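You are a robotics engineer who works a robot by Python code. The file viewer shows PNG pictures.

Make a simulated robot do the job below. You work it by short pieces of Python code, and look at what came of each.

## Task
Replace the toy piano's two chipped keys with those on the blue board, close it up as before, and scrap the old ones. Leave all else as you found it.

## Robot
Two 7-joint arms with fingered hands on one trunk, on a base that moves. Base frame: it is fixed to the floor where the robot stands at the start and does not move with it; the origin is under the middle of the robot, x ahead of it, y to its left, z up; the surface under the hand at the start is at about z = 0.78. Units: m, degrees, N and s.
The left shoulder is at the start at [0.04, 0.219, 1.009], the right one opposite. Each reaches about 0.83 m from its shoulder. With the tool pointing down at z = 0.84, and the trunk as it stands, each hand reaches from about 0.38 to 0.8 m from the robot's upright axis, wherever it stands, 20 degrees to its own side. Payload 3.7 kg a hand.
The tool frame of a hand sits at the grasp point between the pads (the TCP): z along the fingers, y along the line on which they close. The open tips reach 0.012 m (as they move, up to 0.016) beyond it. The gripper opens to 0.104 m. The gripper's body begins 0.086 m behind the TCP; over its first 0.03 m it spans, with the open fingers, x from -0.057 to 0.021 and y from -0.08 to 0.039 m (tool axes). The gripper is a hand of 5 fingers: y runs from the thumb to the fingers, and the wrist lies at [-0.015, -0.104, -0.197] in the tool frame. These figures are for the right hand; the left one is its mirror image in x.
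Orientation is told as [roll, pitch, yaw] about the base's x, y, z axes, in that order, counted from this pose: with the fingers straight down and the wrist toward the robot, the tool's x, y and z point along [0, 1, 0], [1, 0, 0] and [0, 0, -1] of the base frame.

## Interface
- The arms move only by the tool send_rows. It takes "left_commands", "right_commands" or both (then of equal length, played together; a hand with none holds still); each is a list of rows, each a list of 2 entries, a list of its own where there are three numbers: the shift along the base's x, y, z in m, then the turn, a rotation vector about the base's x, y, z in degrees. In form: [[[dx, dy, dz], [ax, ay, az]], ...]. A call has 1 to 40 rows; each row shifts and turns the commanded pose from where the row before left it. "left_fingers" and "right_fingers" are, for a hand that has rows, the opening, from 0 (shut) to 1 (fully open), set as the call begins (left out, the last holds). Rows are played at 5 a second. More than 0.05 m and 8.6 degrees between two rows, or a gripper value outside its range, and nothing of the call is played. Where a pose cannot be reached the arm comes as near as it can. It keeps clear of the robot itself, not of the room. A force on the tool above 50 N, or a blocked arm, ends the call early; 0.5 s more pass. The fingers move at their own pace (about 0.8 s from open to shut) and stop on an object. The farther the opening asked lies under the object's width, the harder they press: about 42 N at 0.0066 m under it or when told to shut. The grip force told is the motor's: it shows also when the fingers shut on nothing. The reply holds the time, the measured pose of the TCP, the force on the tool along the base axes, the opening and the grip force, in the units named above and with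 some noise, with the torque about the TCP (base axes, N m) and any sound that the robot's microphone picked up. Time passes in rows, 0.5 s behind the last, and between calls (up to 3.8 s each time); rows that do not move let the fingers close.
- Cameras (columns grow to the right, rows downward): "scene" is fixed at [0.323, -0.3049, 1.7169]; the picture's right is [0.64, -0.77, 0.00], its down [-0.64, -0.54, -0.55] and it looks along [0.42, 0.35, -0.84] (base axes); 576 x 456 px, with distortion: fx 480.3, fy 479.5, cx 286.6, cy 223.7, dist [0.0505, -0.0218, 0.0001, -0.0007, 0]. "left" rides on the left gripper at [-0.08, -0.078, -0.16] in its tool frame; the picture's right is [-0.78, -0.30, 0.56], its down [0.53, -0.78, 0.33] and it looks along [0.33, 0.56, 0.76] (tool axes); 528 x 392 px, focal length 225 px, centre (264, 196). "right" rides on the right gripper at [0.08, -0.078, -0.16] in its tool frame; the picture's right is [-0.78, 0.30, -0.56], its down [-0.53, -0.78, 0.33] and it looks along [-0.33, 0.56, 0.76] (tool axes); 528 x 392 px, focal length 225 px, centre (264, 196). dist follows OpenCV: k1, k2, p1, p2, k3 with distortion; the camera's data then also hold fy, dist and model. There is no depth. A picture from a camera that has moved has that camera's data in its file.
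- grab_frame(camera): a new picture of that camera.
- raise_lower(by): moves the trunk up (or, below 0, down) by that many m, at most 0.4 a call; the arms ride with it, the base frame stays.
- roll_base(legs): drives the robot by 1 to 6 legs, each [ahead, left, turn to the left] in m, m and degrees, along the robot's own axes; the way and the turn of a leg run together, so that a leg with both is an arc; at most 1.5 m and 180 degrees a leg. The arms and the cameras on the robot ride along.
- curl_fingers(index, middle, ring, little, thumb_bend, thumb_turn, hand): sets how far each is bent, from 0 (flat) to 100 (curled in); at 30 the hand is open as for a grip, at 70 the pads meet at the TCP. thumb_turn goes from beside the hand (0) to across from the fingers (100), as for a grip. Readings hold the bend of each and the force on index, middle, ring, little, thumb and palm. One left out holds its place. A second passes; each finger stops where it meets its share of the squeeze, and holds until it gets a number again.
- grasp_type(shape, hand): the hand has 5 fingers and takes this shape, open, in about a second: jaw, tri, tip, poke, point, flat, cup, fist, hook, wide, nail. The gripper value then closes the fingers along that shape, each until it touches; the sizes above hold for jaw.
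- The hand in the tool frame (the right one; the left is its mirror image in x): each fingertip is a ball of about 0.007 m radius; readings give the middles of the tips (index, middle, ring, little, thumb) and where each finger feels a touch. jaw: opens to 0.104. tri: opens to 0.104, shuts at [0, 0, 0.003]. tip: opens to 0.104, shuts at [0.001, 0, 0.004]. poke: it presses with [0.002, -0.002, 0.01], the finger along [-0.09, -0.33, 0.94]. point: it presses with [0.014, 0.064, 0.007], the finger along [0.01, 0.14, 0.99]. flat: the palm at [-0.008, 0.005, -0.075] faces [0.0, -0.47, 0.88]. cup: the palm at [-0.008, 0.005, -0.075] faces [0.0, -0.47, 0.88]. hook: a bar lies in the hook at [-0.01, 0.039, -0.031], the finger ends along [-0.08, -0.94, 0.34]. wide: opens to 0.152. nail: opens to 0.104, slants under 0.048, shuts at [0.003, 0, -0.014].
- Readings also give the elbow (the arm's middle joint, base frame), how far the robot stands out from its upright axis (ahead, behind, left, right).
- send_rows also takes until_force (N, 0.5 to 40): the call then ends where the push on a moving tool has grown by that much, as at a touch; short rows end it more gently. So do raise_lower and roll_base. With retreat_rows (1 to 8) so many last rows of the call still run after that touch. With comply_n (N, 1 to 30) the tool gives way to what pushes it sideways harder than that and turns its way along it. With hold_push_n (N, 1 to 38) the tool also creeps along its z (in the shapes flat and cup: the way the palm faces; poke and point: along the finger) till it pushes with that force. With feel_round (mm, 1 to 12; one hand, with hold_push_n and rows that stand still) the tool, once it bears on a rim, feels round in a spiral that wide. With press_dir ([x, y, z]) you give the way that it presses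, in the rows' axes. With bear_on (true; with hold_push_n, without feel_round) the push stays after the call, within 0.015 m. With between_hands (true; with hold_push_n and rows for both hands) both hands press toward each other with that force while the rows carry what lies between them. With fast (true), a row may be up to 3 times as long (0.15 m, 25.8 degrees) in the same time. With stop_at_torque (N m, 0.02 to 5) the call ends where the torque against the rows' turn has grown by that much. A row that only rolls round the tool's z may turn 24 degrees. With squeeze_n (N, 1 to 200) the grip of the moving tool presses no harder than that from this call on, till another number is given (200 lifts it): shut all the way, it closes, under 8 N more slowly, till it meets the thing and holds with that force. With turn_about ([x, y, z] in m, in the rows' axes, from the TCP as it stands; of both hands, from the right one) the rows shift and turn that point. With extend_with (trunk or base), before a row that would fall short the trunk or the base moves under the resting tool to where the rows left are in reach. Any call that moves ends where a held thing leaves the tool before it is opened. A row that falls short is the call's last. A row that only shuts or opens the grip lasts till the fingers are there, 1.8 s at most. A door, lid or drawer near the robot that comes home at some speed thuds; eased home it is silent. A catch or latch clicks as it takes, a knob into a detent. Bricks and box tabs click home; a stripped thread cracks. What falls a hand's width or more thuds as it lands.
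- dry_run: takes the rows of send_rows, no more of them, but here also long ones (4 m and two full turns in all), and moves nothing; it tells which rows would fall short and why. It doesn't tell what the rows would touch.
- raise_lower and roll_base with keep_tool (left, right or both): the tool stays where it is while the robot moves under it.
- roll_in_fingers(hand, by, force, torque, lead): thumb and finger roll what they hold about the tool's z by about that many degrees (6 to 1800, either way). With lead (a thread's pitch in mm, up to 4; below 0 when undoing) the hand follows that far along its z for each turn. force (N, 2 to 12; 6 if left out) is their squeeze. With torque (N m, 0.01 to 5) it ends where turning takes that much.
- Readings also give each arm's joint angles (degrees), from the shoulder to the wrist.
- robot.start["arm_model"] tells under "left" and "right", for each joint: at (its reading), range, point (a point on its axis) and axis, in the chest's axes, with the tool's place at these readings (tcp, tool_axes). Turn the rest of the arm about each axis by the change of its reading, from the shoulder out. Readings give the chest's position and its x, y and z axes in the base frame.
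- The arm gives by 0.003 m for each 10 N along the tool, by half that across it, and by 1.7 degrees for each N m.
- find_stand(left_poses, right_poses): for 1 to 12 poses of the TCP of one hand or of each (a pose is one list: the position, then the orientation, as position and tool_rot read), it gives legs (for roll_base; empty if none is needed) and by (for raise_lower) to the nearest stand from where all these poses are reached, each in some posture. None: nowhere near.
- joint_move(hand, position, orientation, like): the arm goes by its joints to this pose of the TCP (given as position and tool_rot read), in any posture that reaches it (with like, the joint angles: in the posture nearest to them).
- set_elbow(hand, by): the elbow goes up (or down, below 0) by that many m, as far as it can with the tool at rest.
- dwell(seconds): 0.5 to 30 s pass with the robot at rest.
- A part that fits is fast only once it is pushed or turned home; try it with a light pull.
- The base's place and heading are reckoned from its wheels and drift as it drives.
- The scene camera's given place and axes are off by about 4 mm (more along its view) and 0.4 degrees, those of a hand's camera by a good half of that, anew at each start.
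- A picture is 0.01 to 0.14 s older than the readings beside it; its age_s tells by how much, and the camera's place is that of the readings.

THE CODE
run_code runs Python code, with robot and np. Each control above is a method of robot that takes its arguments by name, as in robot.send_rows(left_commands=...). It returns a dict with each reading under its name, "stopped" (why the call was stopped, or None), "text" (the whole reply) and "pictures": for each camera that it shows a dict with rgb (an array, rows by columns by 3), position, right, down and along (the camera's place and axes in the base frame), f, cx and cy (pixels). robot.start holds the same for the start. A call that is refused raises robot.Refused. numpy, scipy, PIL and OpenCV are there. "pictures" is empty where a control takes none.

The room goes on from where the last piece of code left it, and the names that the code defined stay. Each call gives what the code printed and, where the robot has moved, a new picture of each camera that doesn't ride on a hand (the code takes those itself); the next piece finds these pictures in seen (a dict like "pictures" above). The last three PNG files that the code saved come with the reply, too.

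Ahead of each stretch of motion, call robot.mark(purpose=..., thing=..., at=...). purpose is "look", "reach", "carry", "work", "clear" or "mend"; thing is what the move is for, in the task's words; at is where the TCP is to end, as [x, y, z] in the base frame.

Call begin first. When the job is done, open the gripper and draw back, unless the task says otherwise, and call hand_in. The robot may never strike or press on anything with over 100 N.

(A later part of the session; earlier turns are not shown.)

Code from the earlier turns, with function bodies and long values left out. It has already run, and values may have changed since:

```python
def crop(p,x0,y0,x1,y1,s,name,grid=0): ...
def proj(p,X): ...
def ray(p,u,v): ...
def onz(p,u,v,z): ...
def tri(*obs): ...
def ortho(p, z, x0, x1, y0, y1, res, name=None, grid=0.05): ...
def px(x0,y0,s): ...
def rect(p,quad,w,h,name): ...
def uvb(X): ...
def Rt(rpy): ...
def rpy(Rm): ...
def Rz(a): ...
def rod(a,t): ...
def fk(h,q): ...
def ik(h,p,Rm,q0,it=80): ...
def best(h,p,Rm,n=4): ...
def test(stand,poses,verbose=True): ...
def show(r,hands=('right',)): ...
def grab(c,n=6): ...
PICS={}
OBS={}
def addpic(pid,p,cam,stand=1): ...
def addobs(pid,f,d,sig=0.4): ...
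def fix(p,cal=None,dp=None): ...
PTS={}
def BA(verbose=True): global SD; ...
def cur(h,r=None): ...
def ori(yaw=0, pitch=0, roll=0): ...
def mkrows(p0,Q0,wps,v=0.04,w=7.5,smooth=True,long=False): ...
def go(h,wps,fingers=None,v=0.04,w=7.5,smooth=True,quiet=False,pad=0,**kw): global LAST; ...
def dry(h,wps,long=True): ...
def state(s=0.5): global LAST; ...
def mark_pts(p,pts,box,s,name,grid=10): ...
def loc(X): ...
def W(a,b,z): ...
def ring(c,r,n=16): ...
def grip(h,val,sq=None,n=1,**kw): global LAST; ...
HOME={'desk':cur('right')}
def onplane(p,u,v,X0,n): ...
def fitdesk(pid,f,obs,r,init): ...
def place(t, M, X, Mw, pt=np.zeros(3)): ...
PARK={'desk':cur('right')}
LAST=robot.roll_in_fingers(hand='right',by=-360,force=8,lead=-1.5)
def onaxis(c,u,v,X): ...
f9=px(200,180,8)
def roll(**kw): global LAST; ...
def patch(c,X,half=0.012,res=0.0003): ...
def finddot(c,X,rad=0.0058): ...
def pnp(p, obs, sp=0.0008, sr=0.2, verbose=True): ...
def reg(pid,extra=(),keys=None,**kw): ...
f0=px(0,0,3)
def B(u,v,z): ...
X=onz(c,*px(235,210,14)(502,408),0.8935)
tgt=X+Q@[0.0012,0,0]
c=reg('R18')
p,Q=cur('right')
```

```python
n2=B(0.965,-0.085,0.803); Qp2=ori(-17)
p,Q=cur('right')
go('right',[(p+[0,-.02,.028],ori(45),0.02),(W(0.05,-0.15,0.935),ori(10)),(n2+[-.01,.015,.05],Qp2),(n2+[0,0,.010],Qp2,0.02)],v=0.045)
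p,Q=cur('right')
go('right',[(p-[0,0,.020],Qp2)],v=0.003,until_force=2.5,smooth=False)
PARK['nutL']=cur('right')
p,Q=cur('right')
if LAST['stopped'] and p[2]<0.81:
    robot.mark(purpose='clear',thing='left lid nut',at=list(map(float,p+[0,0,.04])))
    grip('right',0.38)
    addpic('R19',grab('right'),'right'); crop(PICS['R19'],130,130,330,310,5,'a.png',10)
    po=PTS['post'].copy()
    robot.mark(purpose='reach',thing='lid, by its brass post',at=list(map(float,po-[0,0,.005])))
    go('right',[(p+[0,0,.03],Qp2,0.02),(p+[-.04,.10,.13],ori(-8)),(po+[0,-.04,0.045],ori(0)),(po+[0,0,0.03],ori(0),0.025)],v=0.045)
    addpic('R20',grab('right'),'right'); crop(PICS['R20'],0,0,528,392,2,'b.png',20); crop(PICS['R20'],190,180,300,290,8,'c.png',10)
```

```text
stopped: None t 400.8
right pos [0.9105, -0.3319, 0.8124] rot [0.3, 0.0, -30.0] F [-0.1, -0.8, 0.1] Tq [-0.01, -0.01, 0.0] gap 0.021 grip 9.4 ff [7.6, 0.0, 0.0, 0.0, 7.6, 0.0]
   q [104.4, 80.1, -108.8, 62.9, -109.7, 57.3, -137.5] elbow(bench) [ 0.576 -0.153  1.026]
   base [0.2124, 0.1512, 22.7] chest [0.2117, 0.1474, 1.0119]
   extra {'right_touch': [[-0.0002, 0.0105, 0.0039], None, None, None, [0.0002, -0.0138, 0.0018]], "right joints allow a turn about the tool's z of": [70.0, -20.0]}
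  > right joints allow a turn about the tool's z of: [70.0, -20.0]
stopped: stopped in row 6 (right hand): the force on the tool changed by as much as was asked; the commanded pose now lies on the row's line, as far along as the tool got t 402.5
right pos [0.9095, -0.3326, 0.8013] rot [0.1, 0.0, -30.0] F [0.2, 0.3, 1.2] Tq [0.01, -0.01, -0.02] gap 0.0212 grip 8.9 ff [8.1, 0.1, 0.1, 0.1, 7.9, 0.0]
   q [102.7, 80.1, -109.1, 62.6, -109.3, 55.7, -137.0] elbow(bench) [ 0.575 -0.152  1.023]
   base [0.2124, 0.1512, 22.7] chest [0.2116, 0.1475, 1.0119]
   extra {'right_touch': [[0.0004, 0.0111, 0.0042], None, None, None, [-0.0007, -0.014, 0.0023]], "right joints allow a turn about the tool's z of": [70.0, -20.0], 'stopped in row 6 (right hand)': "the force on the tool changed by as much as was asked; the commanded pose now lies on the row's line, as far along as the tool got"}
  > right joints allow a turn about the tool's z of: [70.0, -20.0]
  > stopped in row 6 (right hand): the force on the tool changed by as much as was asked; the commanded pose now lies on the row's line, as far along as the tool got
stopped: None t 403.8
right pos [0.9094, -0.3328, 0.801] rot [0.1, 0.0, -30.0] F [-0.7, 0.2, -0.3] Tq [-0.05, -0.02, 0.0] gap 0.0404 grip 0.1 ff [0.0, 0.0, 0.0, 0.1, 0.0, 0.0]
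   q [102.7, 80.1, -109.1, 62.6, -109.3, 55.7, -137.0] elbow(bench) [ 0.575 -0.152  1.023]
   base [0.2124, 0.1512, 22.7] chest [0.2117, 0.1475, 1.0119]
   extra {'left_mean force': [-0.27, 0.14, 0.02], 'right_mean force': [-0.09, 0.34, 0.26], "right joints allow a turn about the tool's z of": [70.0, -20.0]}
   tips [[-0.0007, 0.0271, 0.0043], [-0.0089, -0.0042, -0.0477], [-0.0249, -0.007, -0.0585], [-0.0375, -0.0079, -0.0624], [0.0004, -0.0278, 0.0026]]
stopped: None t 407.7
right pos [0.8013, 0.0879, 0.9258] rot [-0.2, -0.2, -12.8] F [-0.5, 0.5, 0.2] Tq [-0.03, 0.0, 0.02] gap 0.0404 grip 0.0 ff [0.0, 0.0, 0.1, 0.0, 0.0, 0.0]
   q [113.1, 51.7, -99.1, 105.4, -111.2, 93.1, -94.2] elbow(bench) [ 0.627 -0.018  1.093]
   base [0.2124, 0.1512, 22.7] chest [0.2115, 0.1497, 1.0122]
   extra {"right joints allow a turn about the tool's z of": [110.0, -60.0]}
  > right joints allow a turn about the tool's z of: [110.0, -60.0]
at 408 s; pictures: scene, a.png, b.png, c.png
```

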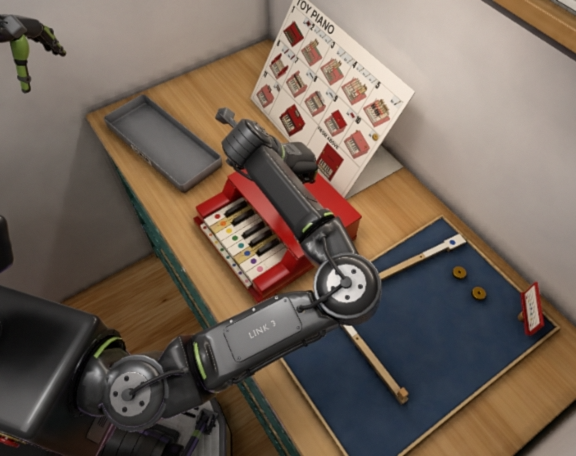

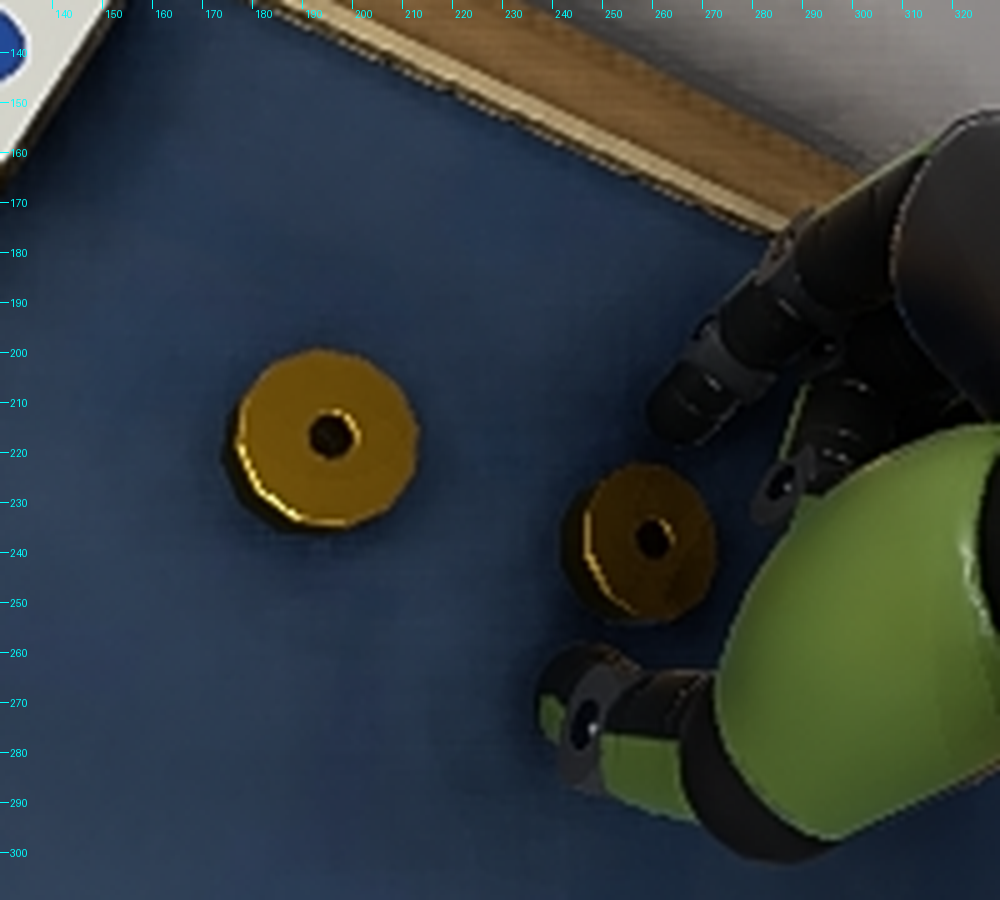

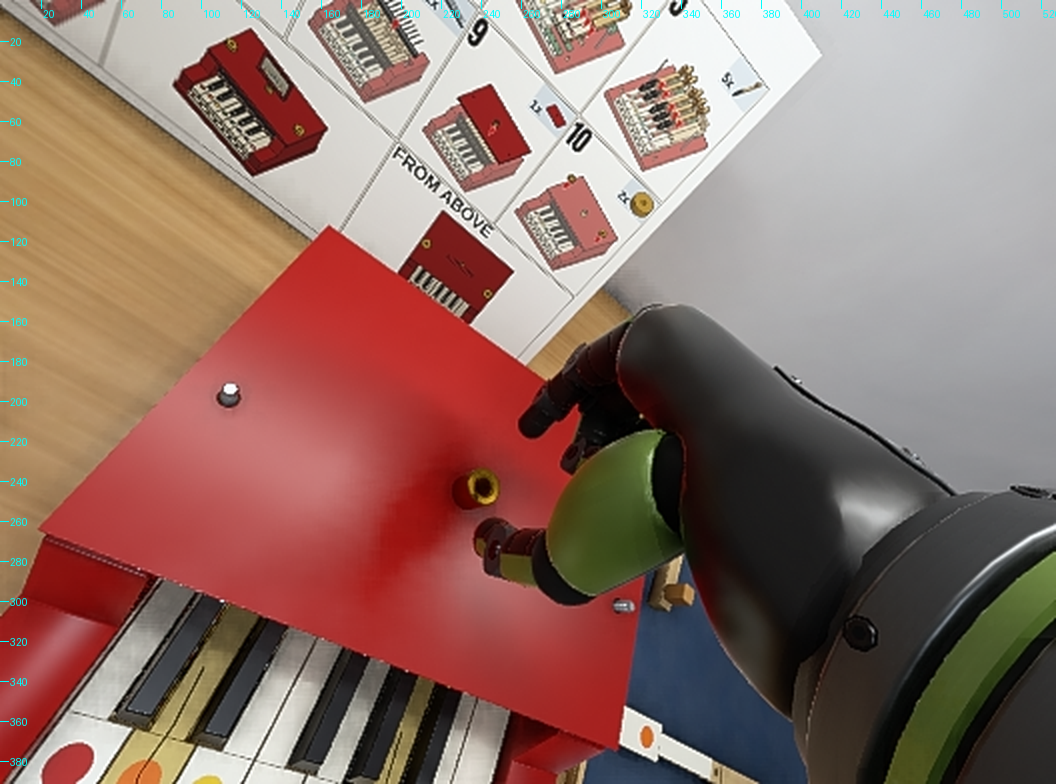

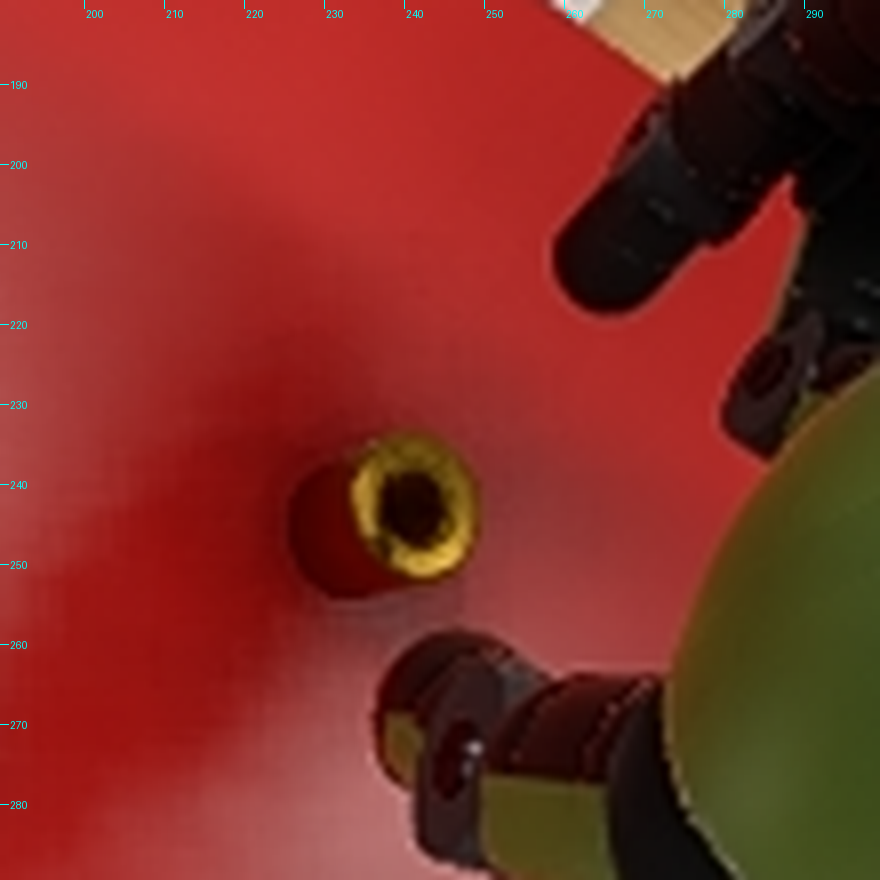

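```python
addobs('R20',px(190,180,8),{'post':(414,506)},.3)
addobs('R20',px(0,0,2),{'lidBL':(329,226),'lidFL':(38,527),'lidFR':(618,749),'Odot':(646,737),'Bham':(686,594),'studL':(231,388),'studR':(629,606),'red':(68,765)},.6)
addobs('R15',px(0,0,2),{'lidBL':(510,325),'lidFL':(375,613),'lidFR':(761,768),'cardBL':(159,87),'cardTR':(920,163)},.6)
addobs('R15',px(190,180,8),{'nutL':(416,498)},.3)
addobs('R12',f0,{'post':(608,367),'lidBL':(613,76,.6),'lidFR':(582,915,.6),'lidFL':(45,3,.8),'nutL':(365,45),'teal':(49,669),'blue':(99,753),'purple':(150,837),'pink':(200,921),'Odot':(692,1120),'Bham':(899,924,.6)},.35)
addobs('R17c',px(0,0,2),{'post':(636,746),'lidFL':(369,472),'red':(174,660),'orange':(179,732),'cardBL':(533,196),'cardTL':(886,19)},.5)
addobs('R13',px(0,0,2),{'Bdot':(402,344),'Bhole':(293,525),'bdBL':(273,205,1.5)},.5)
BA()
for k in ['nutL','nutR','post','lidFL','lidFR','lidBL','lidBR','red','pink']: print(k,loc(PTS[k]),np.round(SD[k]*1e3,1))
c=reg('R20',[(k,OBS[('R20',k)][:2],.5) for k in ('post','lidBL','lidFL','lidFR')])
print(onaxis(c,*px(0,0,2)(231,388),PTS['nutL']),onaxis(c,*px(0,0,2)(629,606),PTS['nutR']))
LAST=robot.grasp_type(shape='tri',hand='right')
gl=PTS['post']*[1,1,0]+[0,0,0.892]
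go('right',[(gl,ori(0))],fingers=0.36,v=0.008,smooth=False)
grip('right',0,20,n=2)
HOME['lid']=cur('right')
addpic('R21',grab('right'),'right'); crop(PICS['R21'],0,0,528,392,2,'a.png',20); crop(PICS['R21'],200,180,310,290,8,'b.png',10)
```

```text
scene [-2.6 -2.3  4.5] [-0.24  0.15 -0.49]
left [-0.5 -0.4  0.5] [ 0.15 -0.1   0.07]
right [0.2 0.5 1. ] [-0.12  0.12 -0.18]
sd right [0.4 0.4 0.8] [0.07 0.08 0.08] st [0.0003 0.0009 0.0029]
L0 rms 0.57 [('lidFL', np.float64(1.1)), ('baseFL', np.float64(2.3))]
L1 rms 0.16 []
R0 rms 0.49 [('baseFR', np.float64(1.7)), ('baseFL', np.float64(1.2)), ('deskTR', np.float64(1.0))]
R1 rms 0.40 [('deskTR', np.float64(1.2))]
R12 rms 0.46 [('lidFR', np.float64(1.1))]
R13 rms 1.06 [('bdBL', np.float64(1.8))]
R15 rms 0.92 [('lidFL', np.float64(1.9)), ('lidFR', np.float64(1.1))]
R17c rms 0.34 []
R2 rms 0.47 [('cardTR', np.float64(1.0))]
R20 rms 0.48 []
R3 rms 0.39 []
R4 rms 1.09 [('post', np.float64(1.5))]
R5 rms 0.01 []
R8 rms 0.38 []
S0 rms 0.54 [('lidFL', np.float64(1.0)), ('shTR', np.float64(2.0)), ('shBL', np.float64(1.1))]
nutL [0.0008 0.1126 0.8893] [0.5 0.4 0.9]
nutR [ 0.0006 -0.1118  0.8893] [0.5 0.5 0.9]
post [0.0158 0.0006 0.893 ] [0.5 0.4 0.9]
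lidFL [-0.0632  0.13    0.8749] [0.6 0.4 0.9]
lidFR [-0.063  -0.1294  0.8749] [0.5 0.5 0.9]
lidBL [0.1053 0.1297 0.8749] [0.8 0.5 0.9]
lidBR [ 0.105  -0.1292  0.875 ] [1.1 0.8 0.9]
red [-0.1258  0.0825  0.8268] [0.5 0.4 0.9]
pink [-0.126  -0.0819  0.8269] [0.5 0.4 0.9]
pnp n=5 dpos [-0.2  0.1  0.1] drot [ 0.04 -0.03 -0.04] err [0.1 0.2 0.4 0.3 0.4]
(np.float64(0.8877677436532798), array([ 0.0001, -0.0003, -0.    ])) (np.float64(0.8848923350655338), array([0.0004, 0.    , 0.    ]))
stopped: None t 410.3
right pos [0.803, 0.0876, 0.8924] rot [-0.2, -0.2, -12.8] F [-0.4, 0.0, 0.8] Tq [-0.03, -0.01, 0.04] gap 0.0393 grip 3.9 ff [0.0, 0.0, 0.1, 0.0, 0.1, 0.0]
   q [109.5, 52.6, -100.6, 107.1, -114.5, 90.3, -91.8] elbow(bench) [ 0.635 -0.02   1.079]
   base [0.2124, 0.1512, 22.7] chest [0.2116, 0.1497, 1.0122]
   extra {"right joints allow a turn about the tool's z of": [120.0, -60.0]}
  > right joints allow a turn about the tool's z of: [120.0, -60.0]
stopped: None t 412.0
right pos [0.8026, 0.0874, 0.8926] rot [0.0, -0.2, -12.8] F [-1.2, 0.2, -0.1] Tq [-0.03, -0.01, -0.01] gap 0.0078 grip 14.9 ff [7.3, 6.2, 0.1, 0.0, 13.5, 0.0]
   q [109.5, 52.6, -100.7, 107.1, -114.5, 90.4, -91.7] elbow(bench) [ 0.635 -0.02   1.079]
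   base [0.2124, 0.1512, 22.7] chest [0.2114, 0.1497, 1.0122]
   extra {'left_mean force': [0.0, 0.05, 0.07], 'right_mean force': [0.14, -0.03, -0.07], 'right_touch': [[0.0073, 0.0047, 0.0035], [-0.0051, 0.0067, 0.005], None, None, [-0.0002, -0.0098, 0.0034]], "right joints allow a turn about the tool's z of": [120.0, -60.0]}
   tips [[0.0101, 0.0079, 0.0048], [-0.0079, 0.0099, 0.0041], [-0.0251, -0.0075, -0.0575], [-0.0365, -0.0073, -0.0641], [-0.0004, -0.0152, 0.0038]]
at 412 s; pictures: scene, a.png, b.png
```

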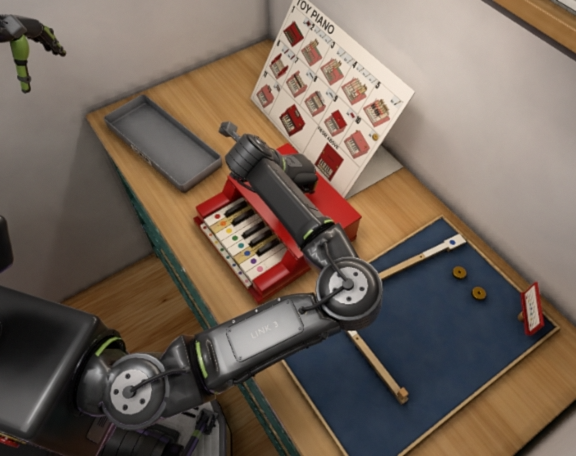

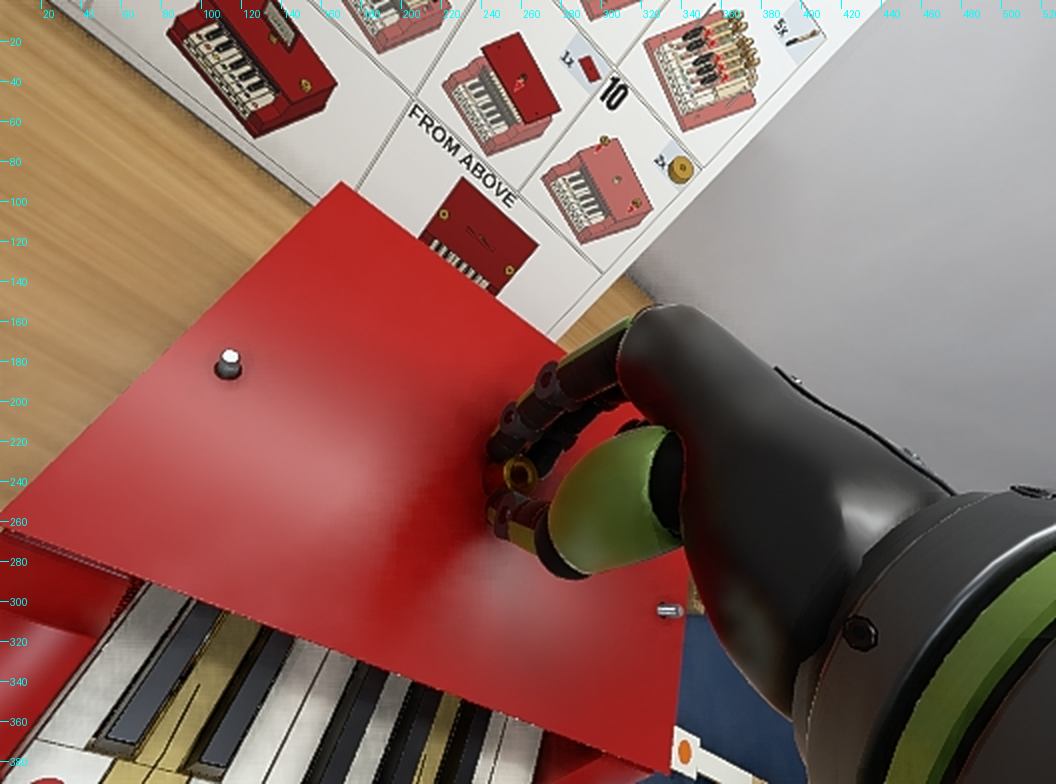

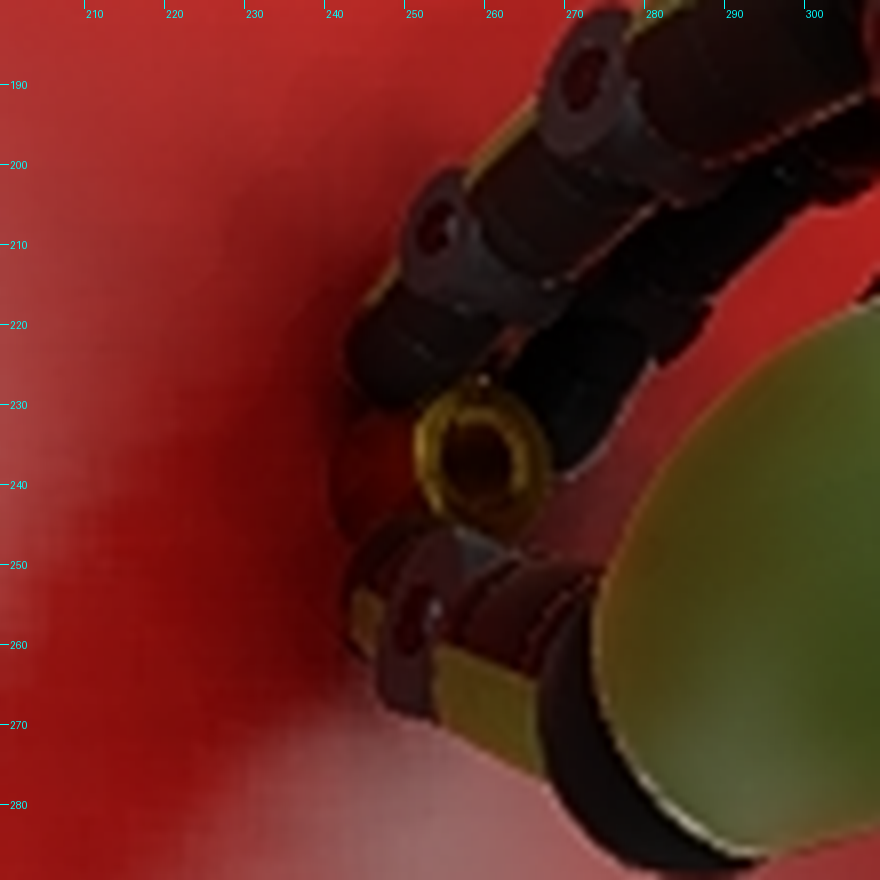

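```python
lidpark=B(0.815,-0.115,0.815)
robot.mark(purpose='carry',thing='lid, to the blue board',at=list(map(float,lidpark)))
p,Q=cur('right')
go('right',[(p+[0,0,.03],ori(0))],v=0.004,until_force=8,smooth=False)
print(LAST['right_fingertips'])
addpic('R22',grab('right'),'right'); crop(PICS['R22'],0,0,528,392,2,'a.png',20); crop(PICS['R22'],200,180,310,290,8,'b.png',10)
```

```text
stopped: None t 413.9
right pos [0.8037, 0.0871, 0.9232] rot [0.1, 0.1, -12.7] F [-0.1, 0.6, -2.2] Tq [-0.01, 0.02, 0.02] gap 0.0065 grip 19.9 ff [12.3, 12.4, 0.0, 0.0, 18.1, 0.0]
   q [112.2, 52.0, -98.6, 105.2, -111.4, 92.9, -94.5] elbow(bench) [ 0.627 -0.019  1.088]
   base [0.2124, 0.1512, 22.7] chest [0.2117, 0.1497, 1.0122]
   extra {'right_touch': [[0.005, 0.0063, 0.0056], [-0.0045, 0.0067, 0.0053], None, None, [0.0001, -0.0083, 0.0031]], "right joints allow a turn about the tool's z of": [110.0, -60.0]}
  > right joints allow a turn about the tool's z of: [110.0, -60.0]
[[0.0089, 0.0087, 0.0049], [-0.0091, 0.0114, 0.0042], [-0.0252, -0.0046, -0.0663], [-0.037, -0.0045, -0.0704], [-0.0009, -0.014, 0.0034]]
at 414 s; pictures: scene, a.png, b.png
```

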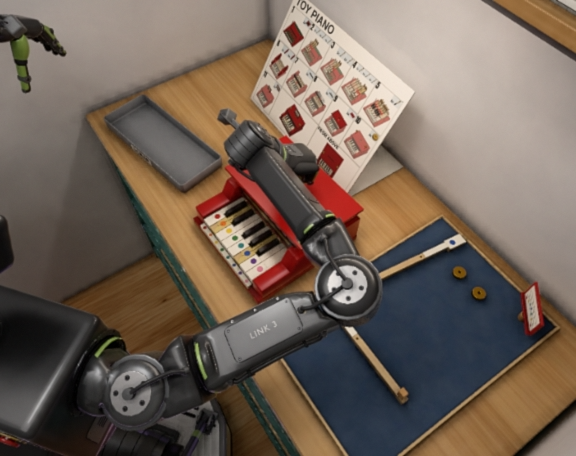

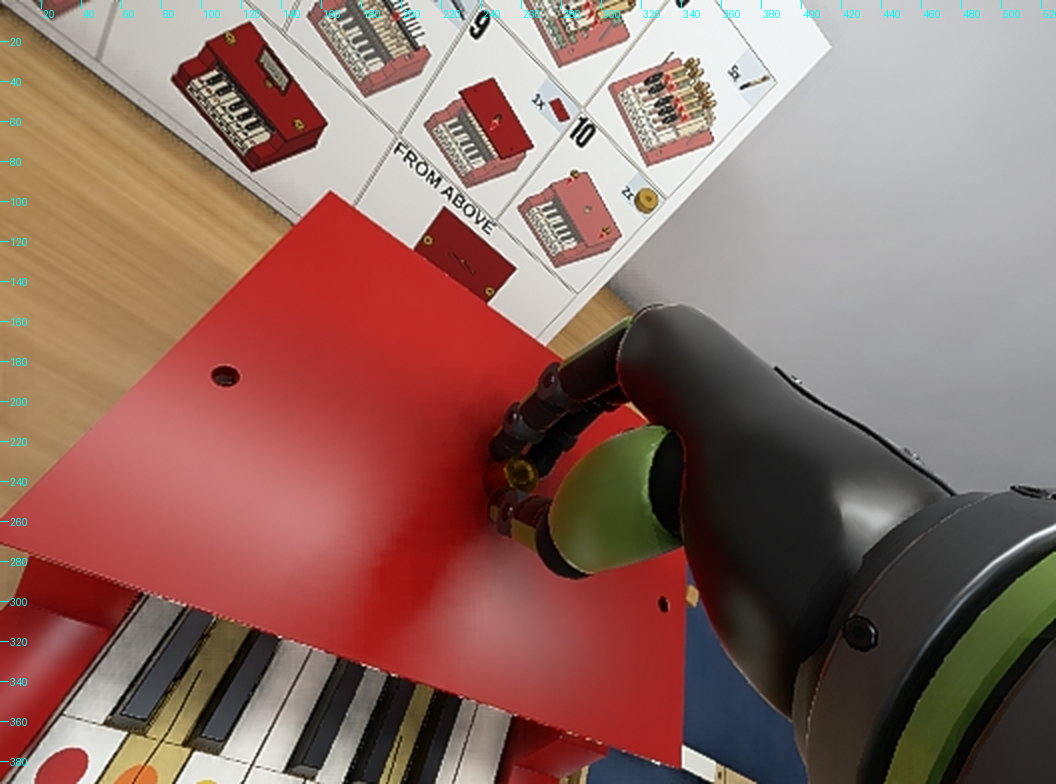

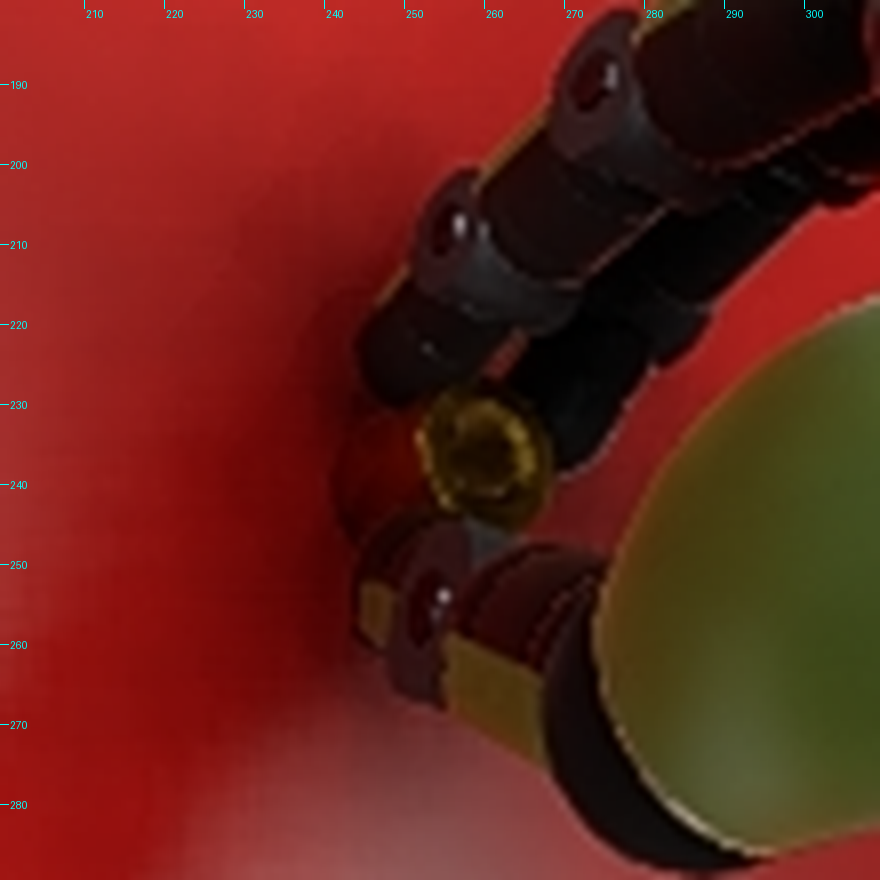

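```python
p,Q=cur('right'); Ql=ori(-8)
go('right',[(p+[0,-.02,.012],ori(0),0.015),(lidpark+[0,0.02,.115],Ql),(lidpark+[0,0,.06],Ql,0.025),(lidpark+[0,0,.018],Ql,0.02)],v=0.03,w=3)
addpic('R23',grab('right'),'right'); crop(PICS['R23'],0,0,528,392,2,'a.png',20)
addpic('S23',grab('scene',12),'scene'); crop(PICS['S23'],185,135,370,310,6,'b.png',10)
```

```text
stopped: None t 419.1
right pos [0.7572, -0.3221, 0.8326] rot [0.1, 0.2, -20.4] F [0.3, -1.0, -1.9] Tq [-0.02, 0.04, 0.01] gap 0.0069 grip 20.0 ff [12.5, 11.8, 0.0, 0.1, 18.9, 0.0]
   q [118.1, 110.7, -104.0, 102.3, -118.0, 73.8, -144.6] elbow(bench) [ 0.451 -0.243  0.962]
   base [0.2124, 0.1512, 22.7] chest [0.2119, 0.1469, 1.0104]
   extra {'right_touch': [[0.0068, 0.0053, 0.0037], [-0.0059, 0.0085, 0.0051], None, None, [0.0001, -0.0092, 0.0027]], "right joints allow a turn about the tool's z of": [140.0, -20.0]}
  > right joints allow a turn about the tool's z of: [140.0, -20.0]
at 419 s; pictures: scene, a.png, b.png
```

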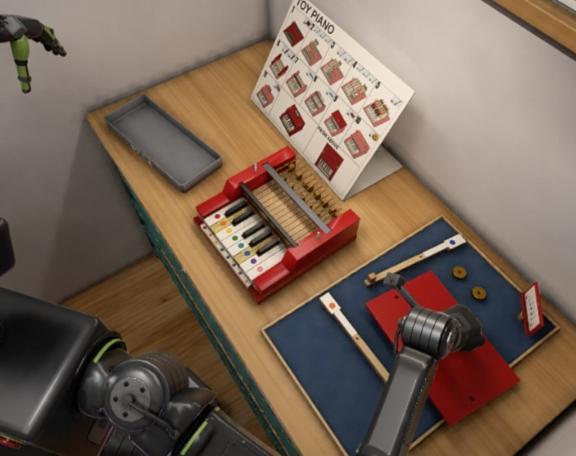

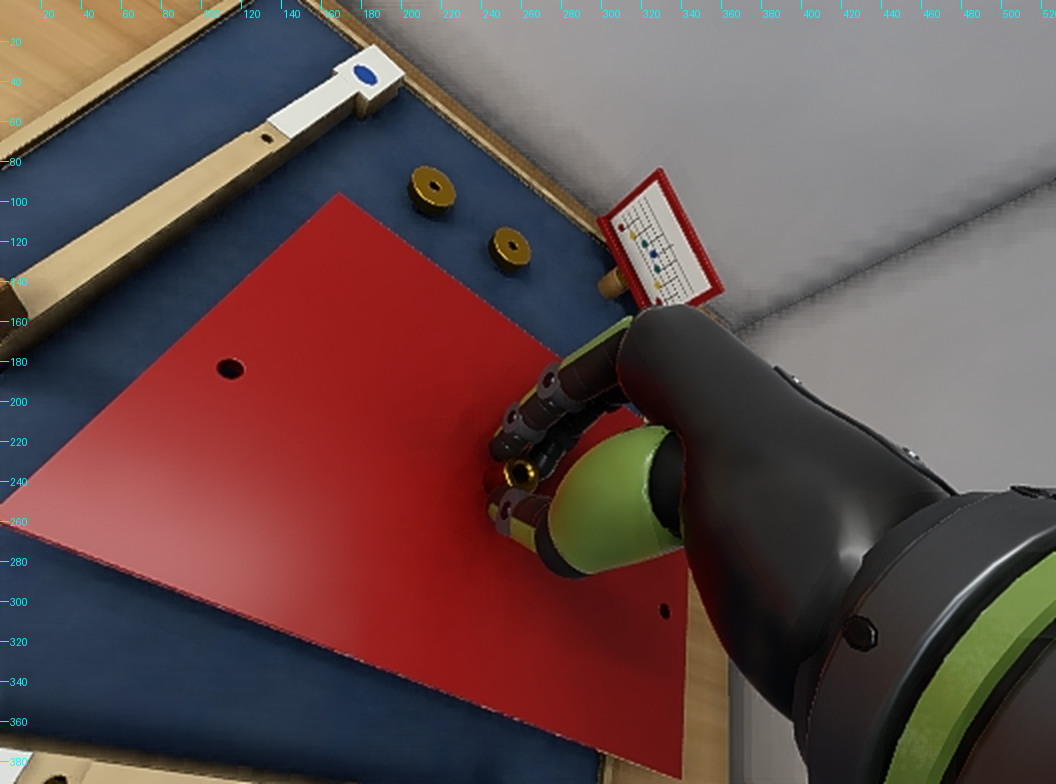

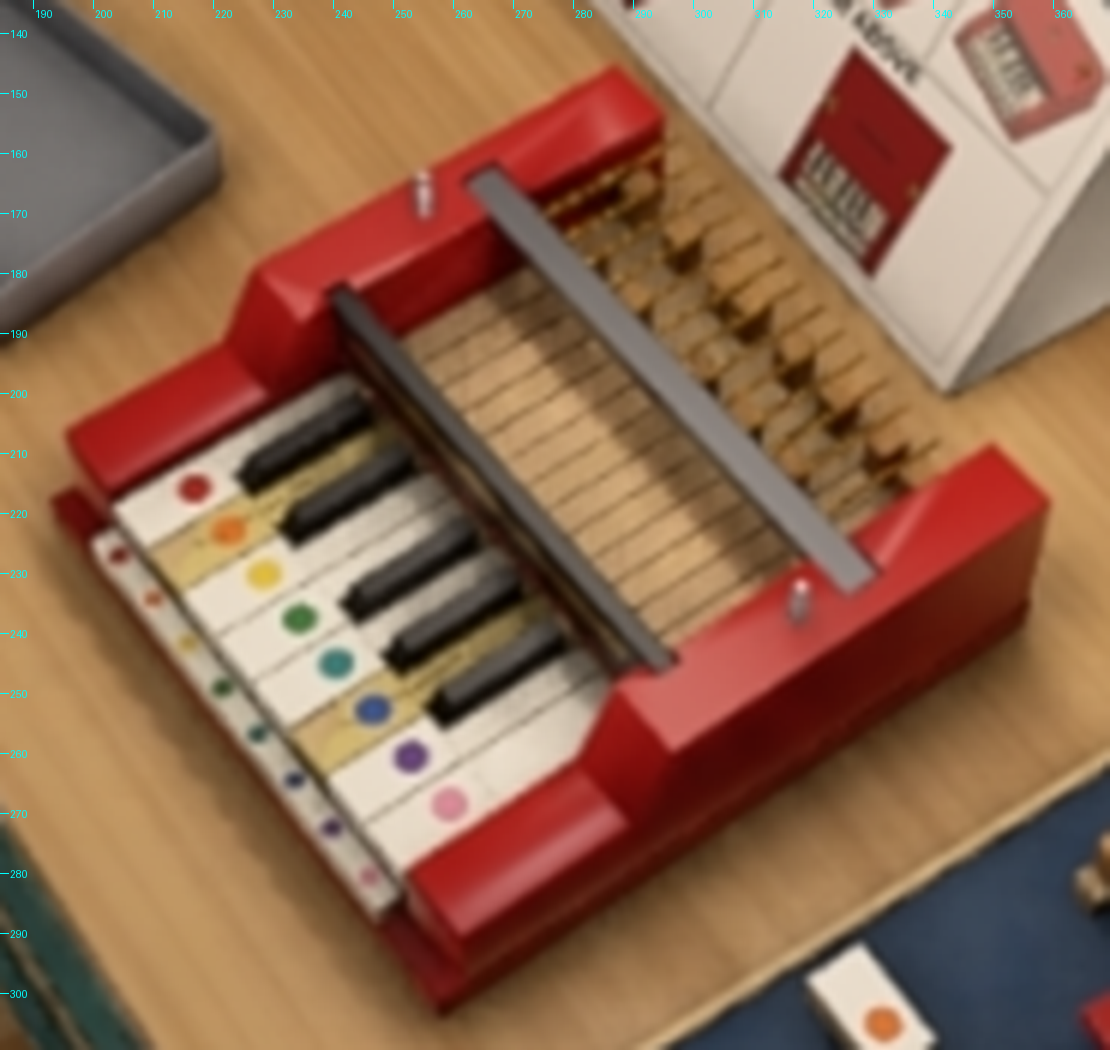

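```python
p,Q=cur('right')
go('right',[(p-[0,0,.026],Ql)],v=0.003,until_force=3.5,smooth=False)
state(); show(LAST)
addpic('R24',grab('right'),'right'); crop(PICS['R24'],0,0,528,392,2,'a.png',20)
ortho(fix(PICS['S23']),0.868,0.70,0.96,-0.08,0.25,0.0003,'b.png',0.02)
```

```text
stopped: stopped in row 9 (right hand): the force on the tool changed by as much as was asked; the commanded pose now lies on the row's line, as far along as the tool got t 421.3
right pos [0.7572, -0.3227, 0.8143] rot [0.0, 0.0, -21.0] F [0.2, -0.5, -0.7] Tq [-0.03, -0.06, 0.02] gap 0.0073 grip 20.2 ff [13.0, 13.0, 0.1, 0.0, 18.7, 0.1]
   q [118.6, 111.7, -107.5, 102.8, -119.8, 71.0, -143.2] elbow(bench) [ 0.446 -0.241  0.958]
   base [0.2124, 0.1512, 22.7] chest [0.2113, 0.1484, 1.0114]
   extra {'right_touch': [[0.0056, 0.0053, 0.004], [-0.0052, 0.0069, 0.0068], None, None, [-0.0002, -0.0102, 0.0031]], "right joints allow a turn about the tool's z of": [160.0, -20.0], 'stopped in row 9 (right hand)': "the force on the tool changed by as much as was asked; the commanded pose now lies on the row's line, as far along as the tool got"}
  > right joints allow a turn about the tool's z of: [160.0, -20.0]
  > stopped in row 9 (right hand): the force on the tool changed by as much as was asked; the commanded pose now lies on the row's line, as far along as the tool got
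stopped: None t 421.8
right pos [0.7574, -0.3224, 0.8143] rot [0.0, -0.1, -21.0] F [0.0, 0.5, -1.8] Tq [-0.01, -0.04, -0.01] gap 0.0074 grip 20.0 ff [10.8, 9.0, 0.1, 0.1, 17.1, 0.0]
   q [118.6, 111.7, -107.5, 102.8, -119.8, 71.0, -143.1] elbow(bench) [ 0.446 -0.241  0.958]
   base [0.2124, 0.1512, 22.7] chest [0.2114, 0.1484, 1.0114]
   extra {'left_mean force': [0.09, 0.03, -0.06], 'right_mean force': [-0.37, 0.06, -0.51], 'right_touch': [[0.006, 0.0052, 0.0041], [-0.0063, 0.0072, 0.006], None, None, [0.0003, -0.0098, 0.0038]]}
at 422 s; pictures: scene, a.png, b.png
```

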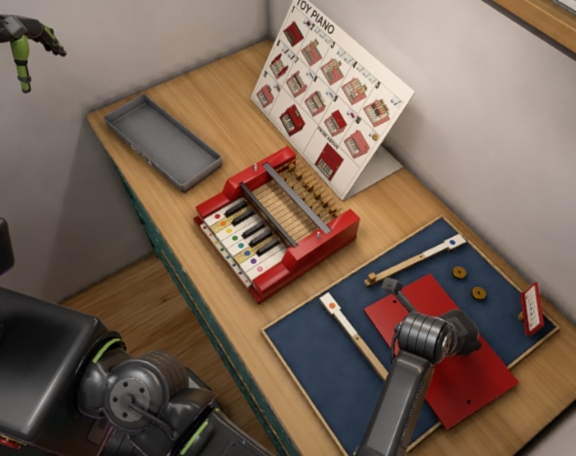

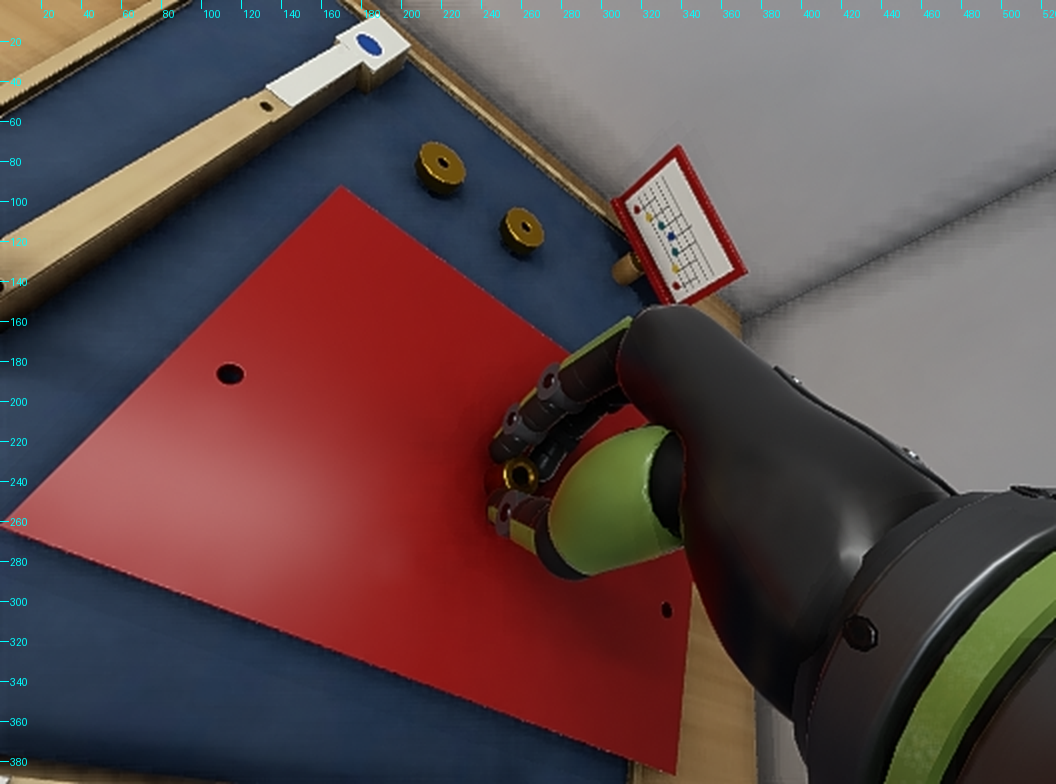

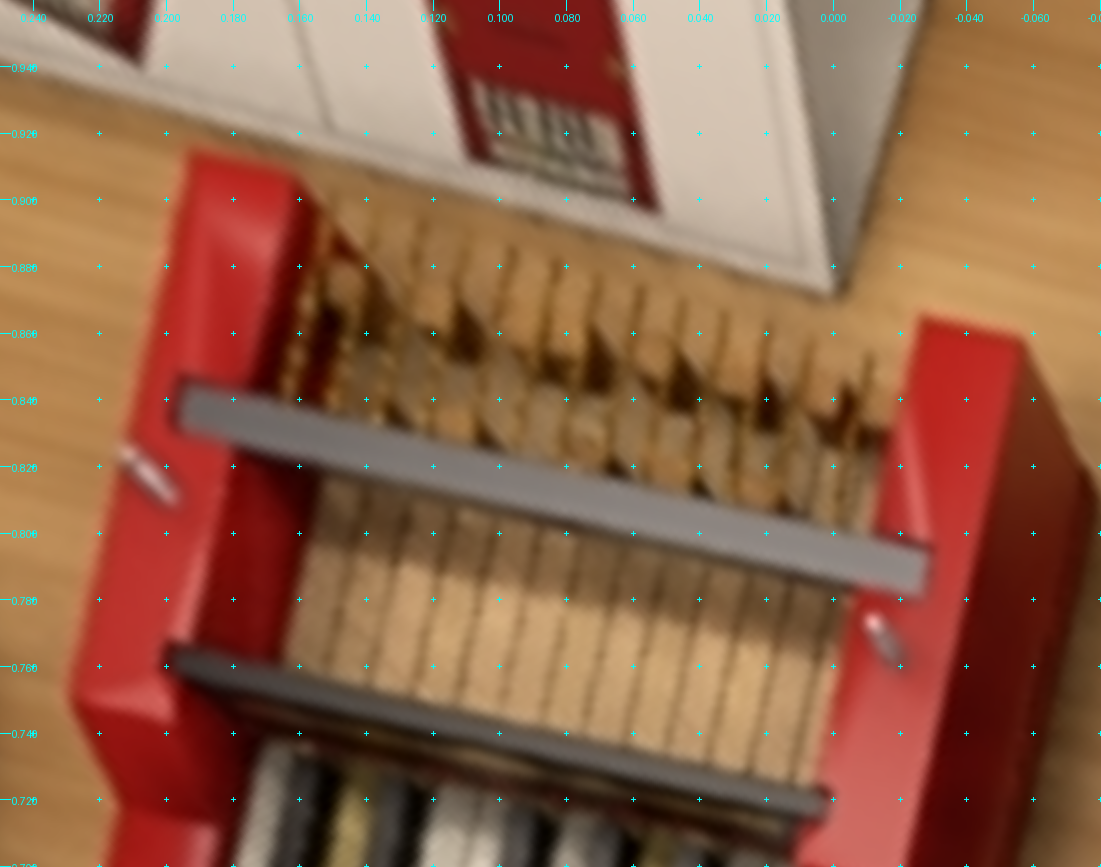

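```python
PARK['lid']=cur('right'); p,Q=cur('right')
robot.mark(purpose='clear',thing='lid',at=list(map(float,p+[0,0,.04])))
grip('right',0.30)
gc=W(0.027,0,0.866)
robot.mark(purpose='reach',thing='chime bar',at=list(map(float,gc)))
go('right',[(p+[0,0,.03],Ql,0.02),(p+[.01,.10,.115],ori(-4)),(gc+[0,-.04,0.06],ori(0)),(gc+[0,0,0.045],ori(0),0.025)],v=0.045)
addpic('R25',grab('right',10),'right'); crop(PICS['R25'],0,0,528,392,2,'a.png',20); crop(PICS['R25'],60,120,290,330,5,'b.png',10)
```

```text
stopped: None t 423.1
right pos [0.7574, -0.3224, 0.8143] rot [0.0, 0.1, -21.0] F [0.2, -0.1, -0.5] Tq [0.0, -0.03, 0.03] gap 0.0322 grip 0.1 ff [0.1, 0.1, 0.0, 0.0, 0.0, 0.0]
   q [118.6, 111.7, -107.5, 102.7, -119.7, 71.0, -143.2] elbow(bench) [ 0.446 -0.241  0.958]
   base [0.2124, 0.1512, 22.7] chest [0.2113, 0.1485, 1.0114]
   extra {'left_mean force': [0.17, -0.12, -0.02], 'right_mean force': [-0.12, -0.08, -0.19], "right joints allow a turn about the tool's z of": [160.0, -20.0]}
   tips [[0.0085, 0.0226, 0.004], [-0.009, 0.0231, 0.0039], [-0.0255, -0.0072, -0.0569], [-0.0358, -0.0082, -0.0635], [0.0, -0.0236, 0.0031]]
stopped: None t 426.9
right pos [0.8122, 0.0872, 0.9119] rot [-0.3, -0.2, -12.9] F [1.4, 0.5, -0.2] Tq [-0.02, 0.0, -0.02] gap 0.0322 grip 0.1 ff [0.0, 0.0, 0.0, 0.0, 0.0, 0.1]
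   q [110.4, 51.5, -98.2, 103.9, -113.3, 92.2, -94.9] elbow(bench) [ 0.635 -0.015  1.082]
   base [0.2124, 0.1512, 22.7] chest [0.2131, 0.1506, 1.0088]
   extra {"right joints allow a turn about the tool's z of": [110.0, -60.0]}
  > right joints allow a turn about the tool's z of: [110.0, -60.0]
at 427 s; pictures: scene, a.png, b.png
```

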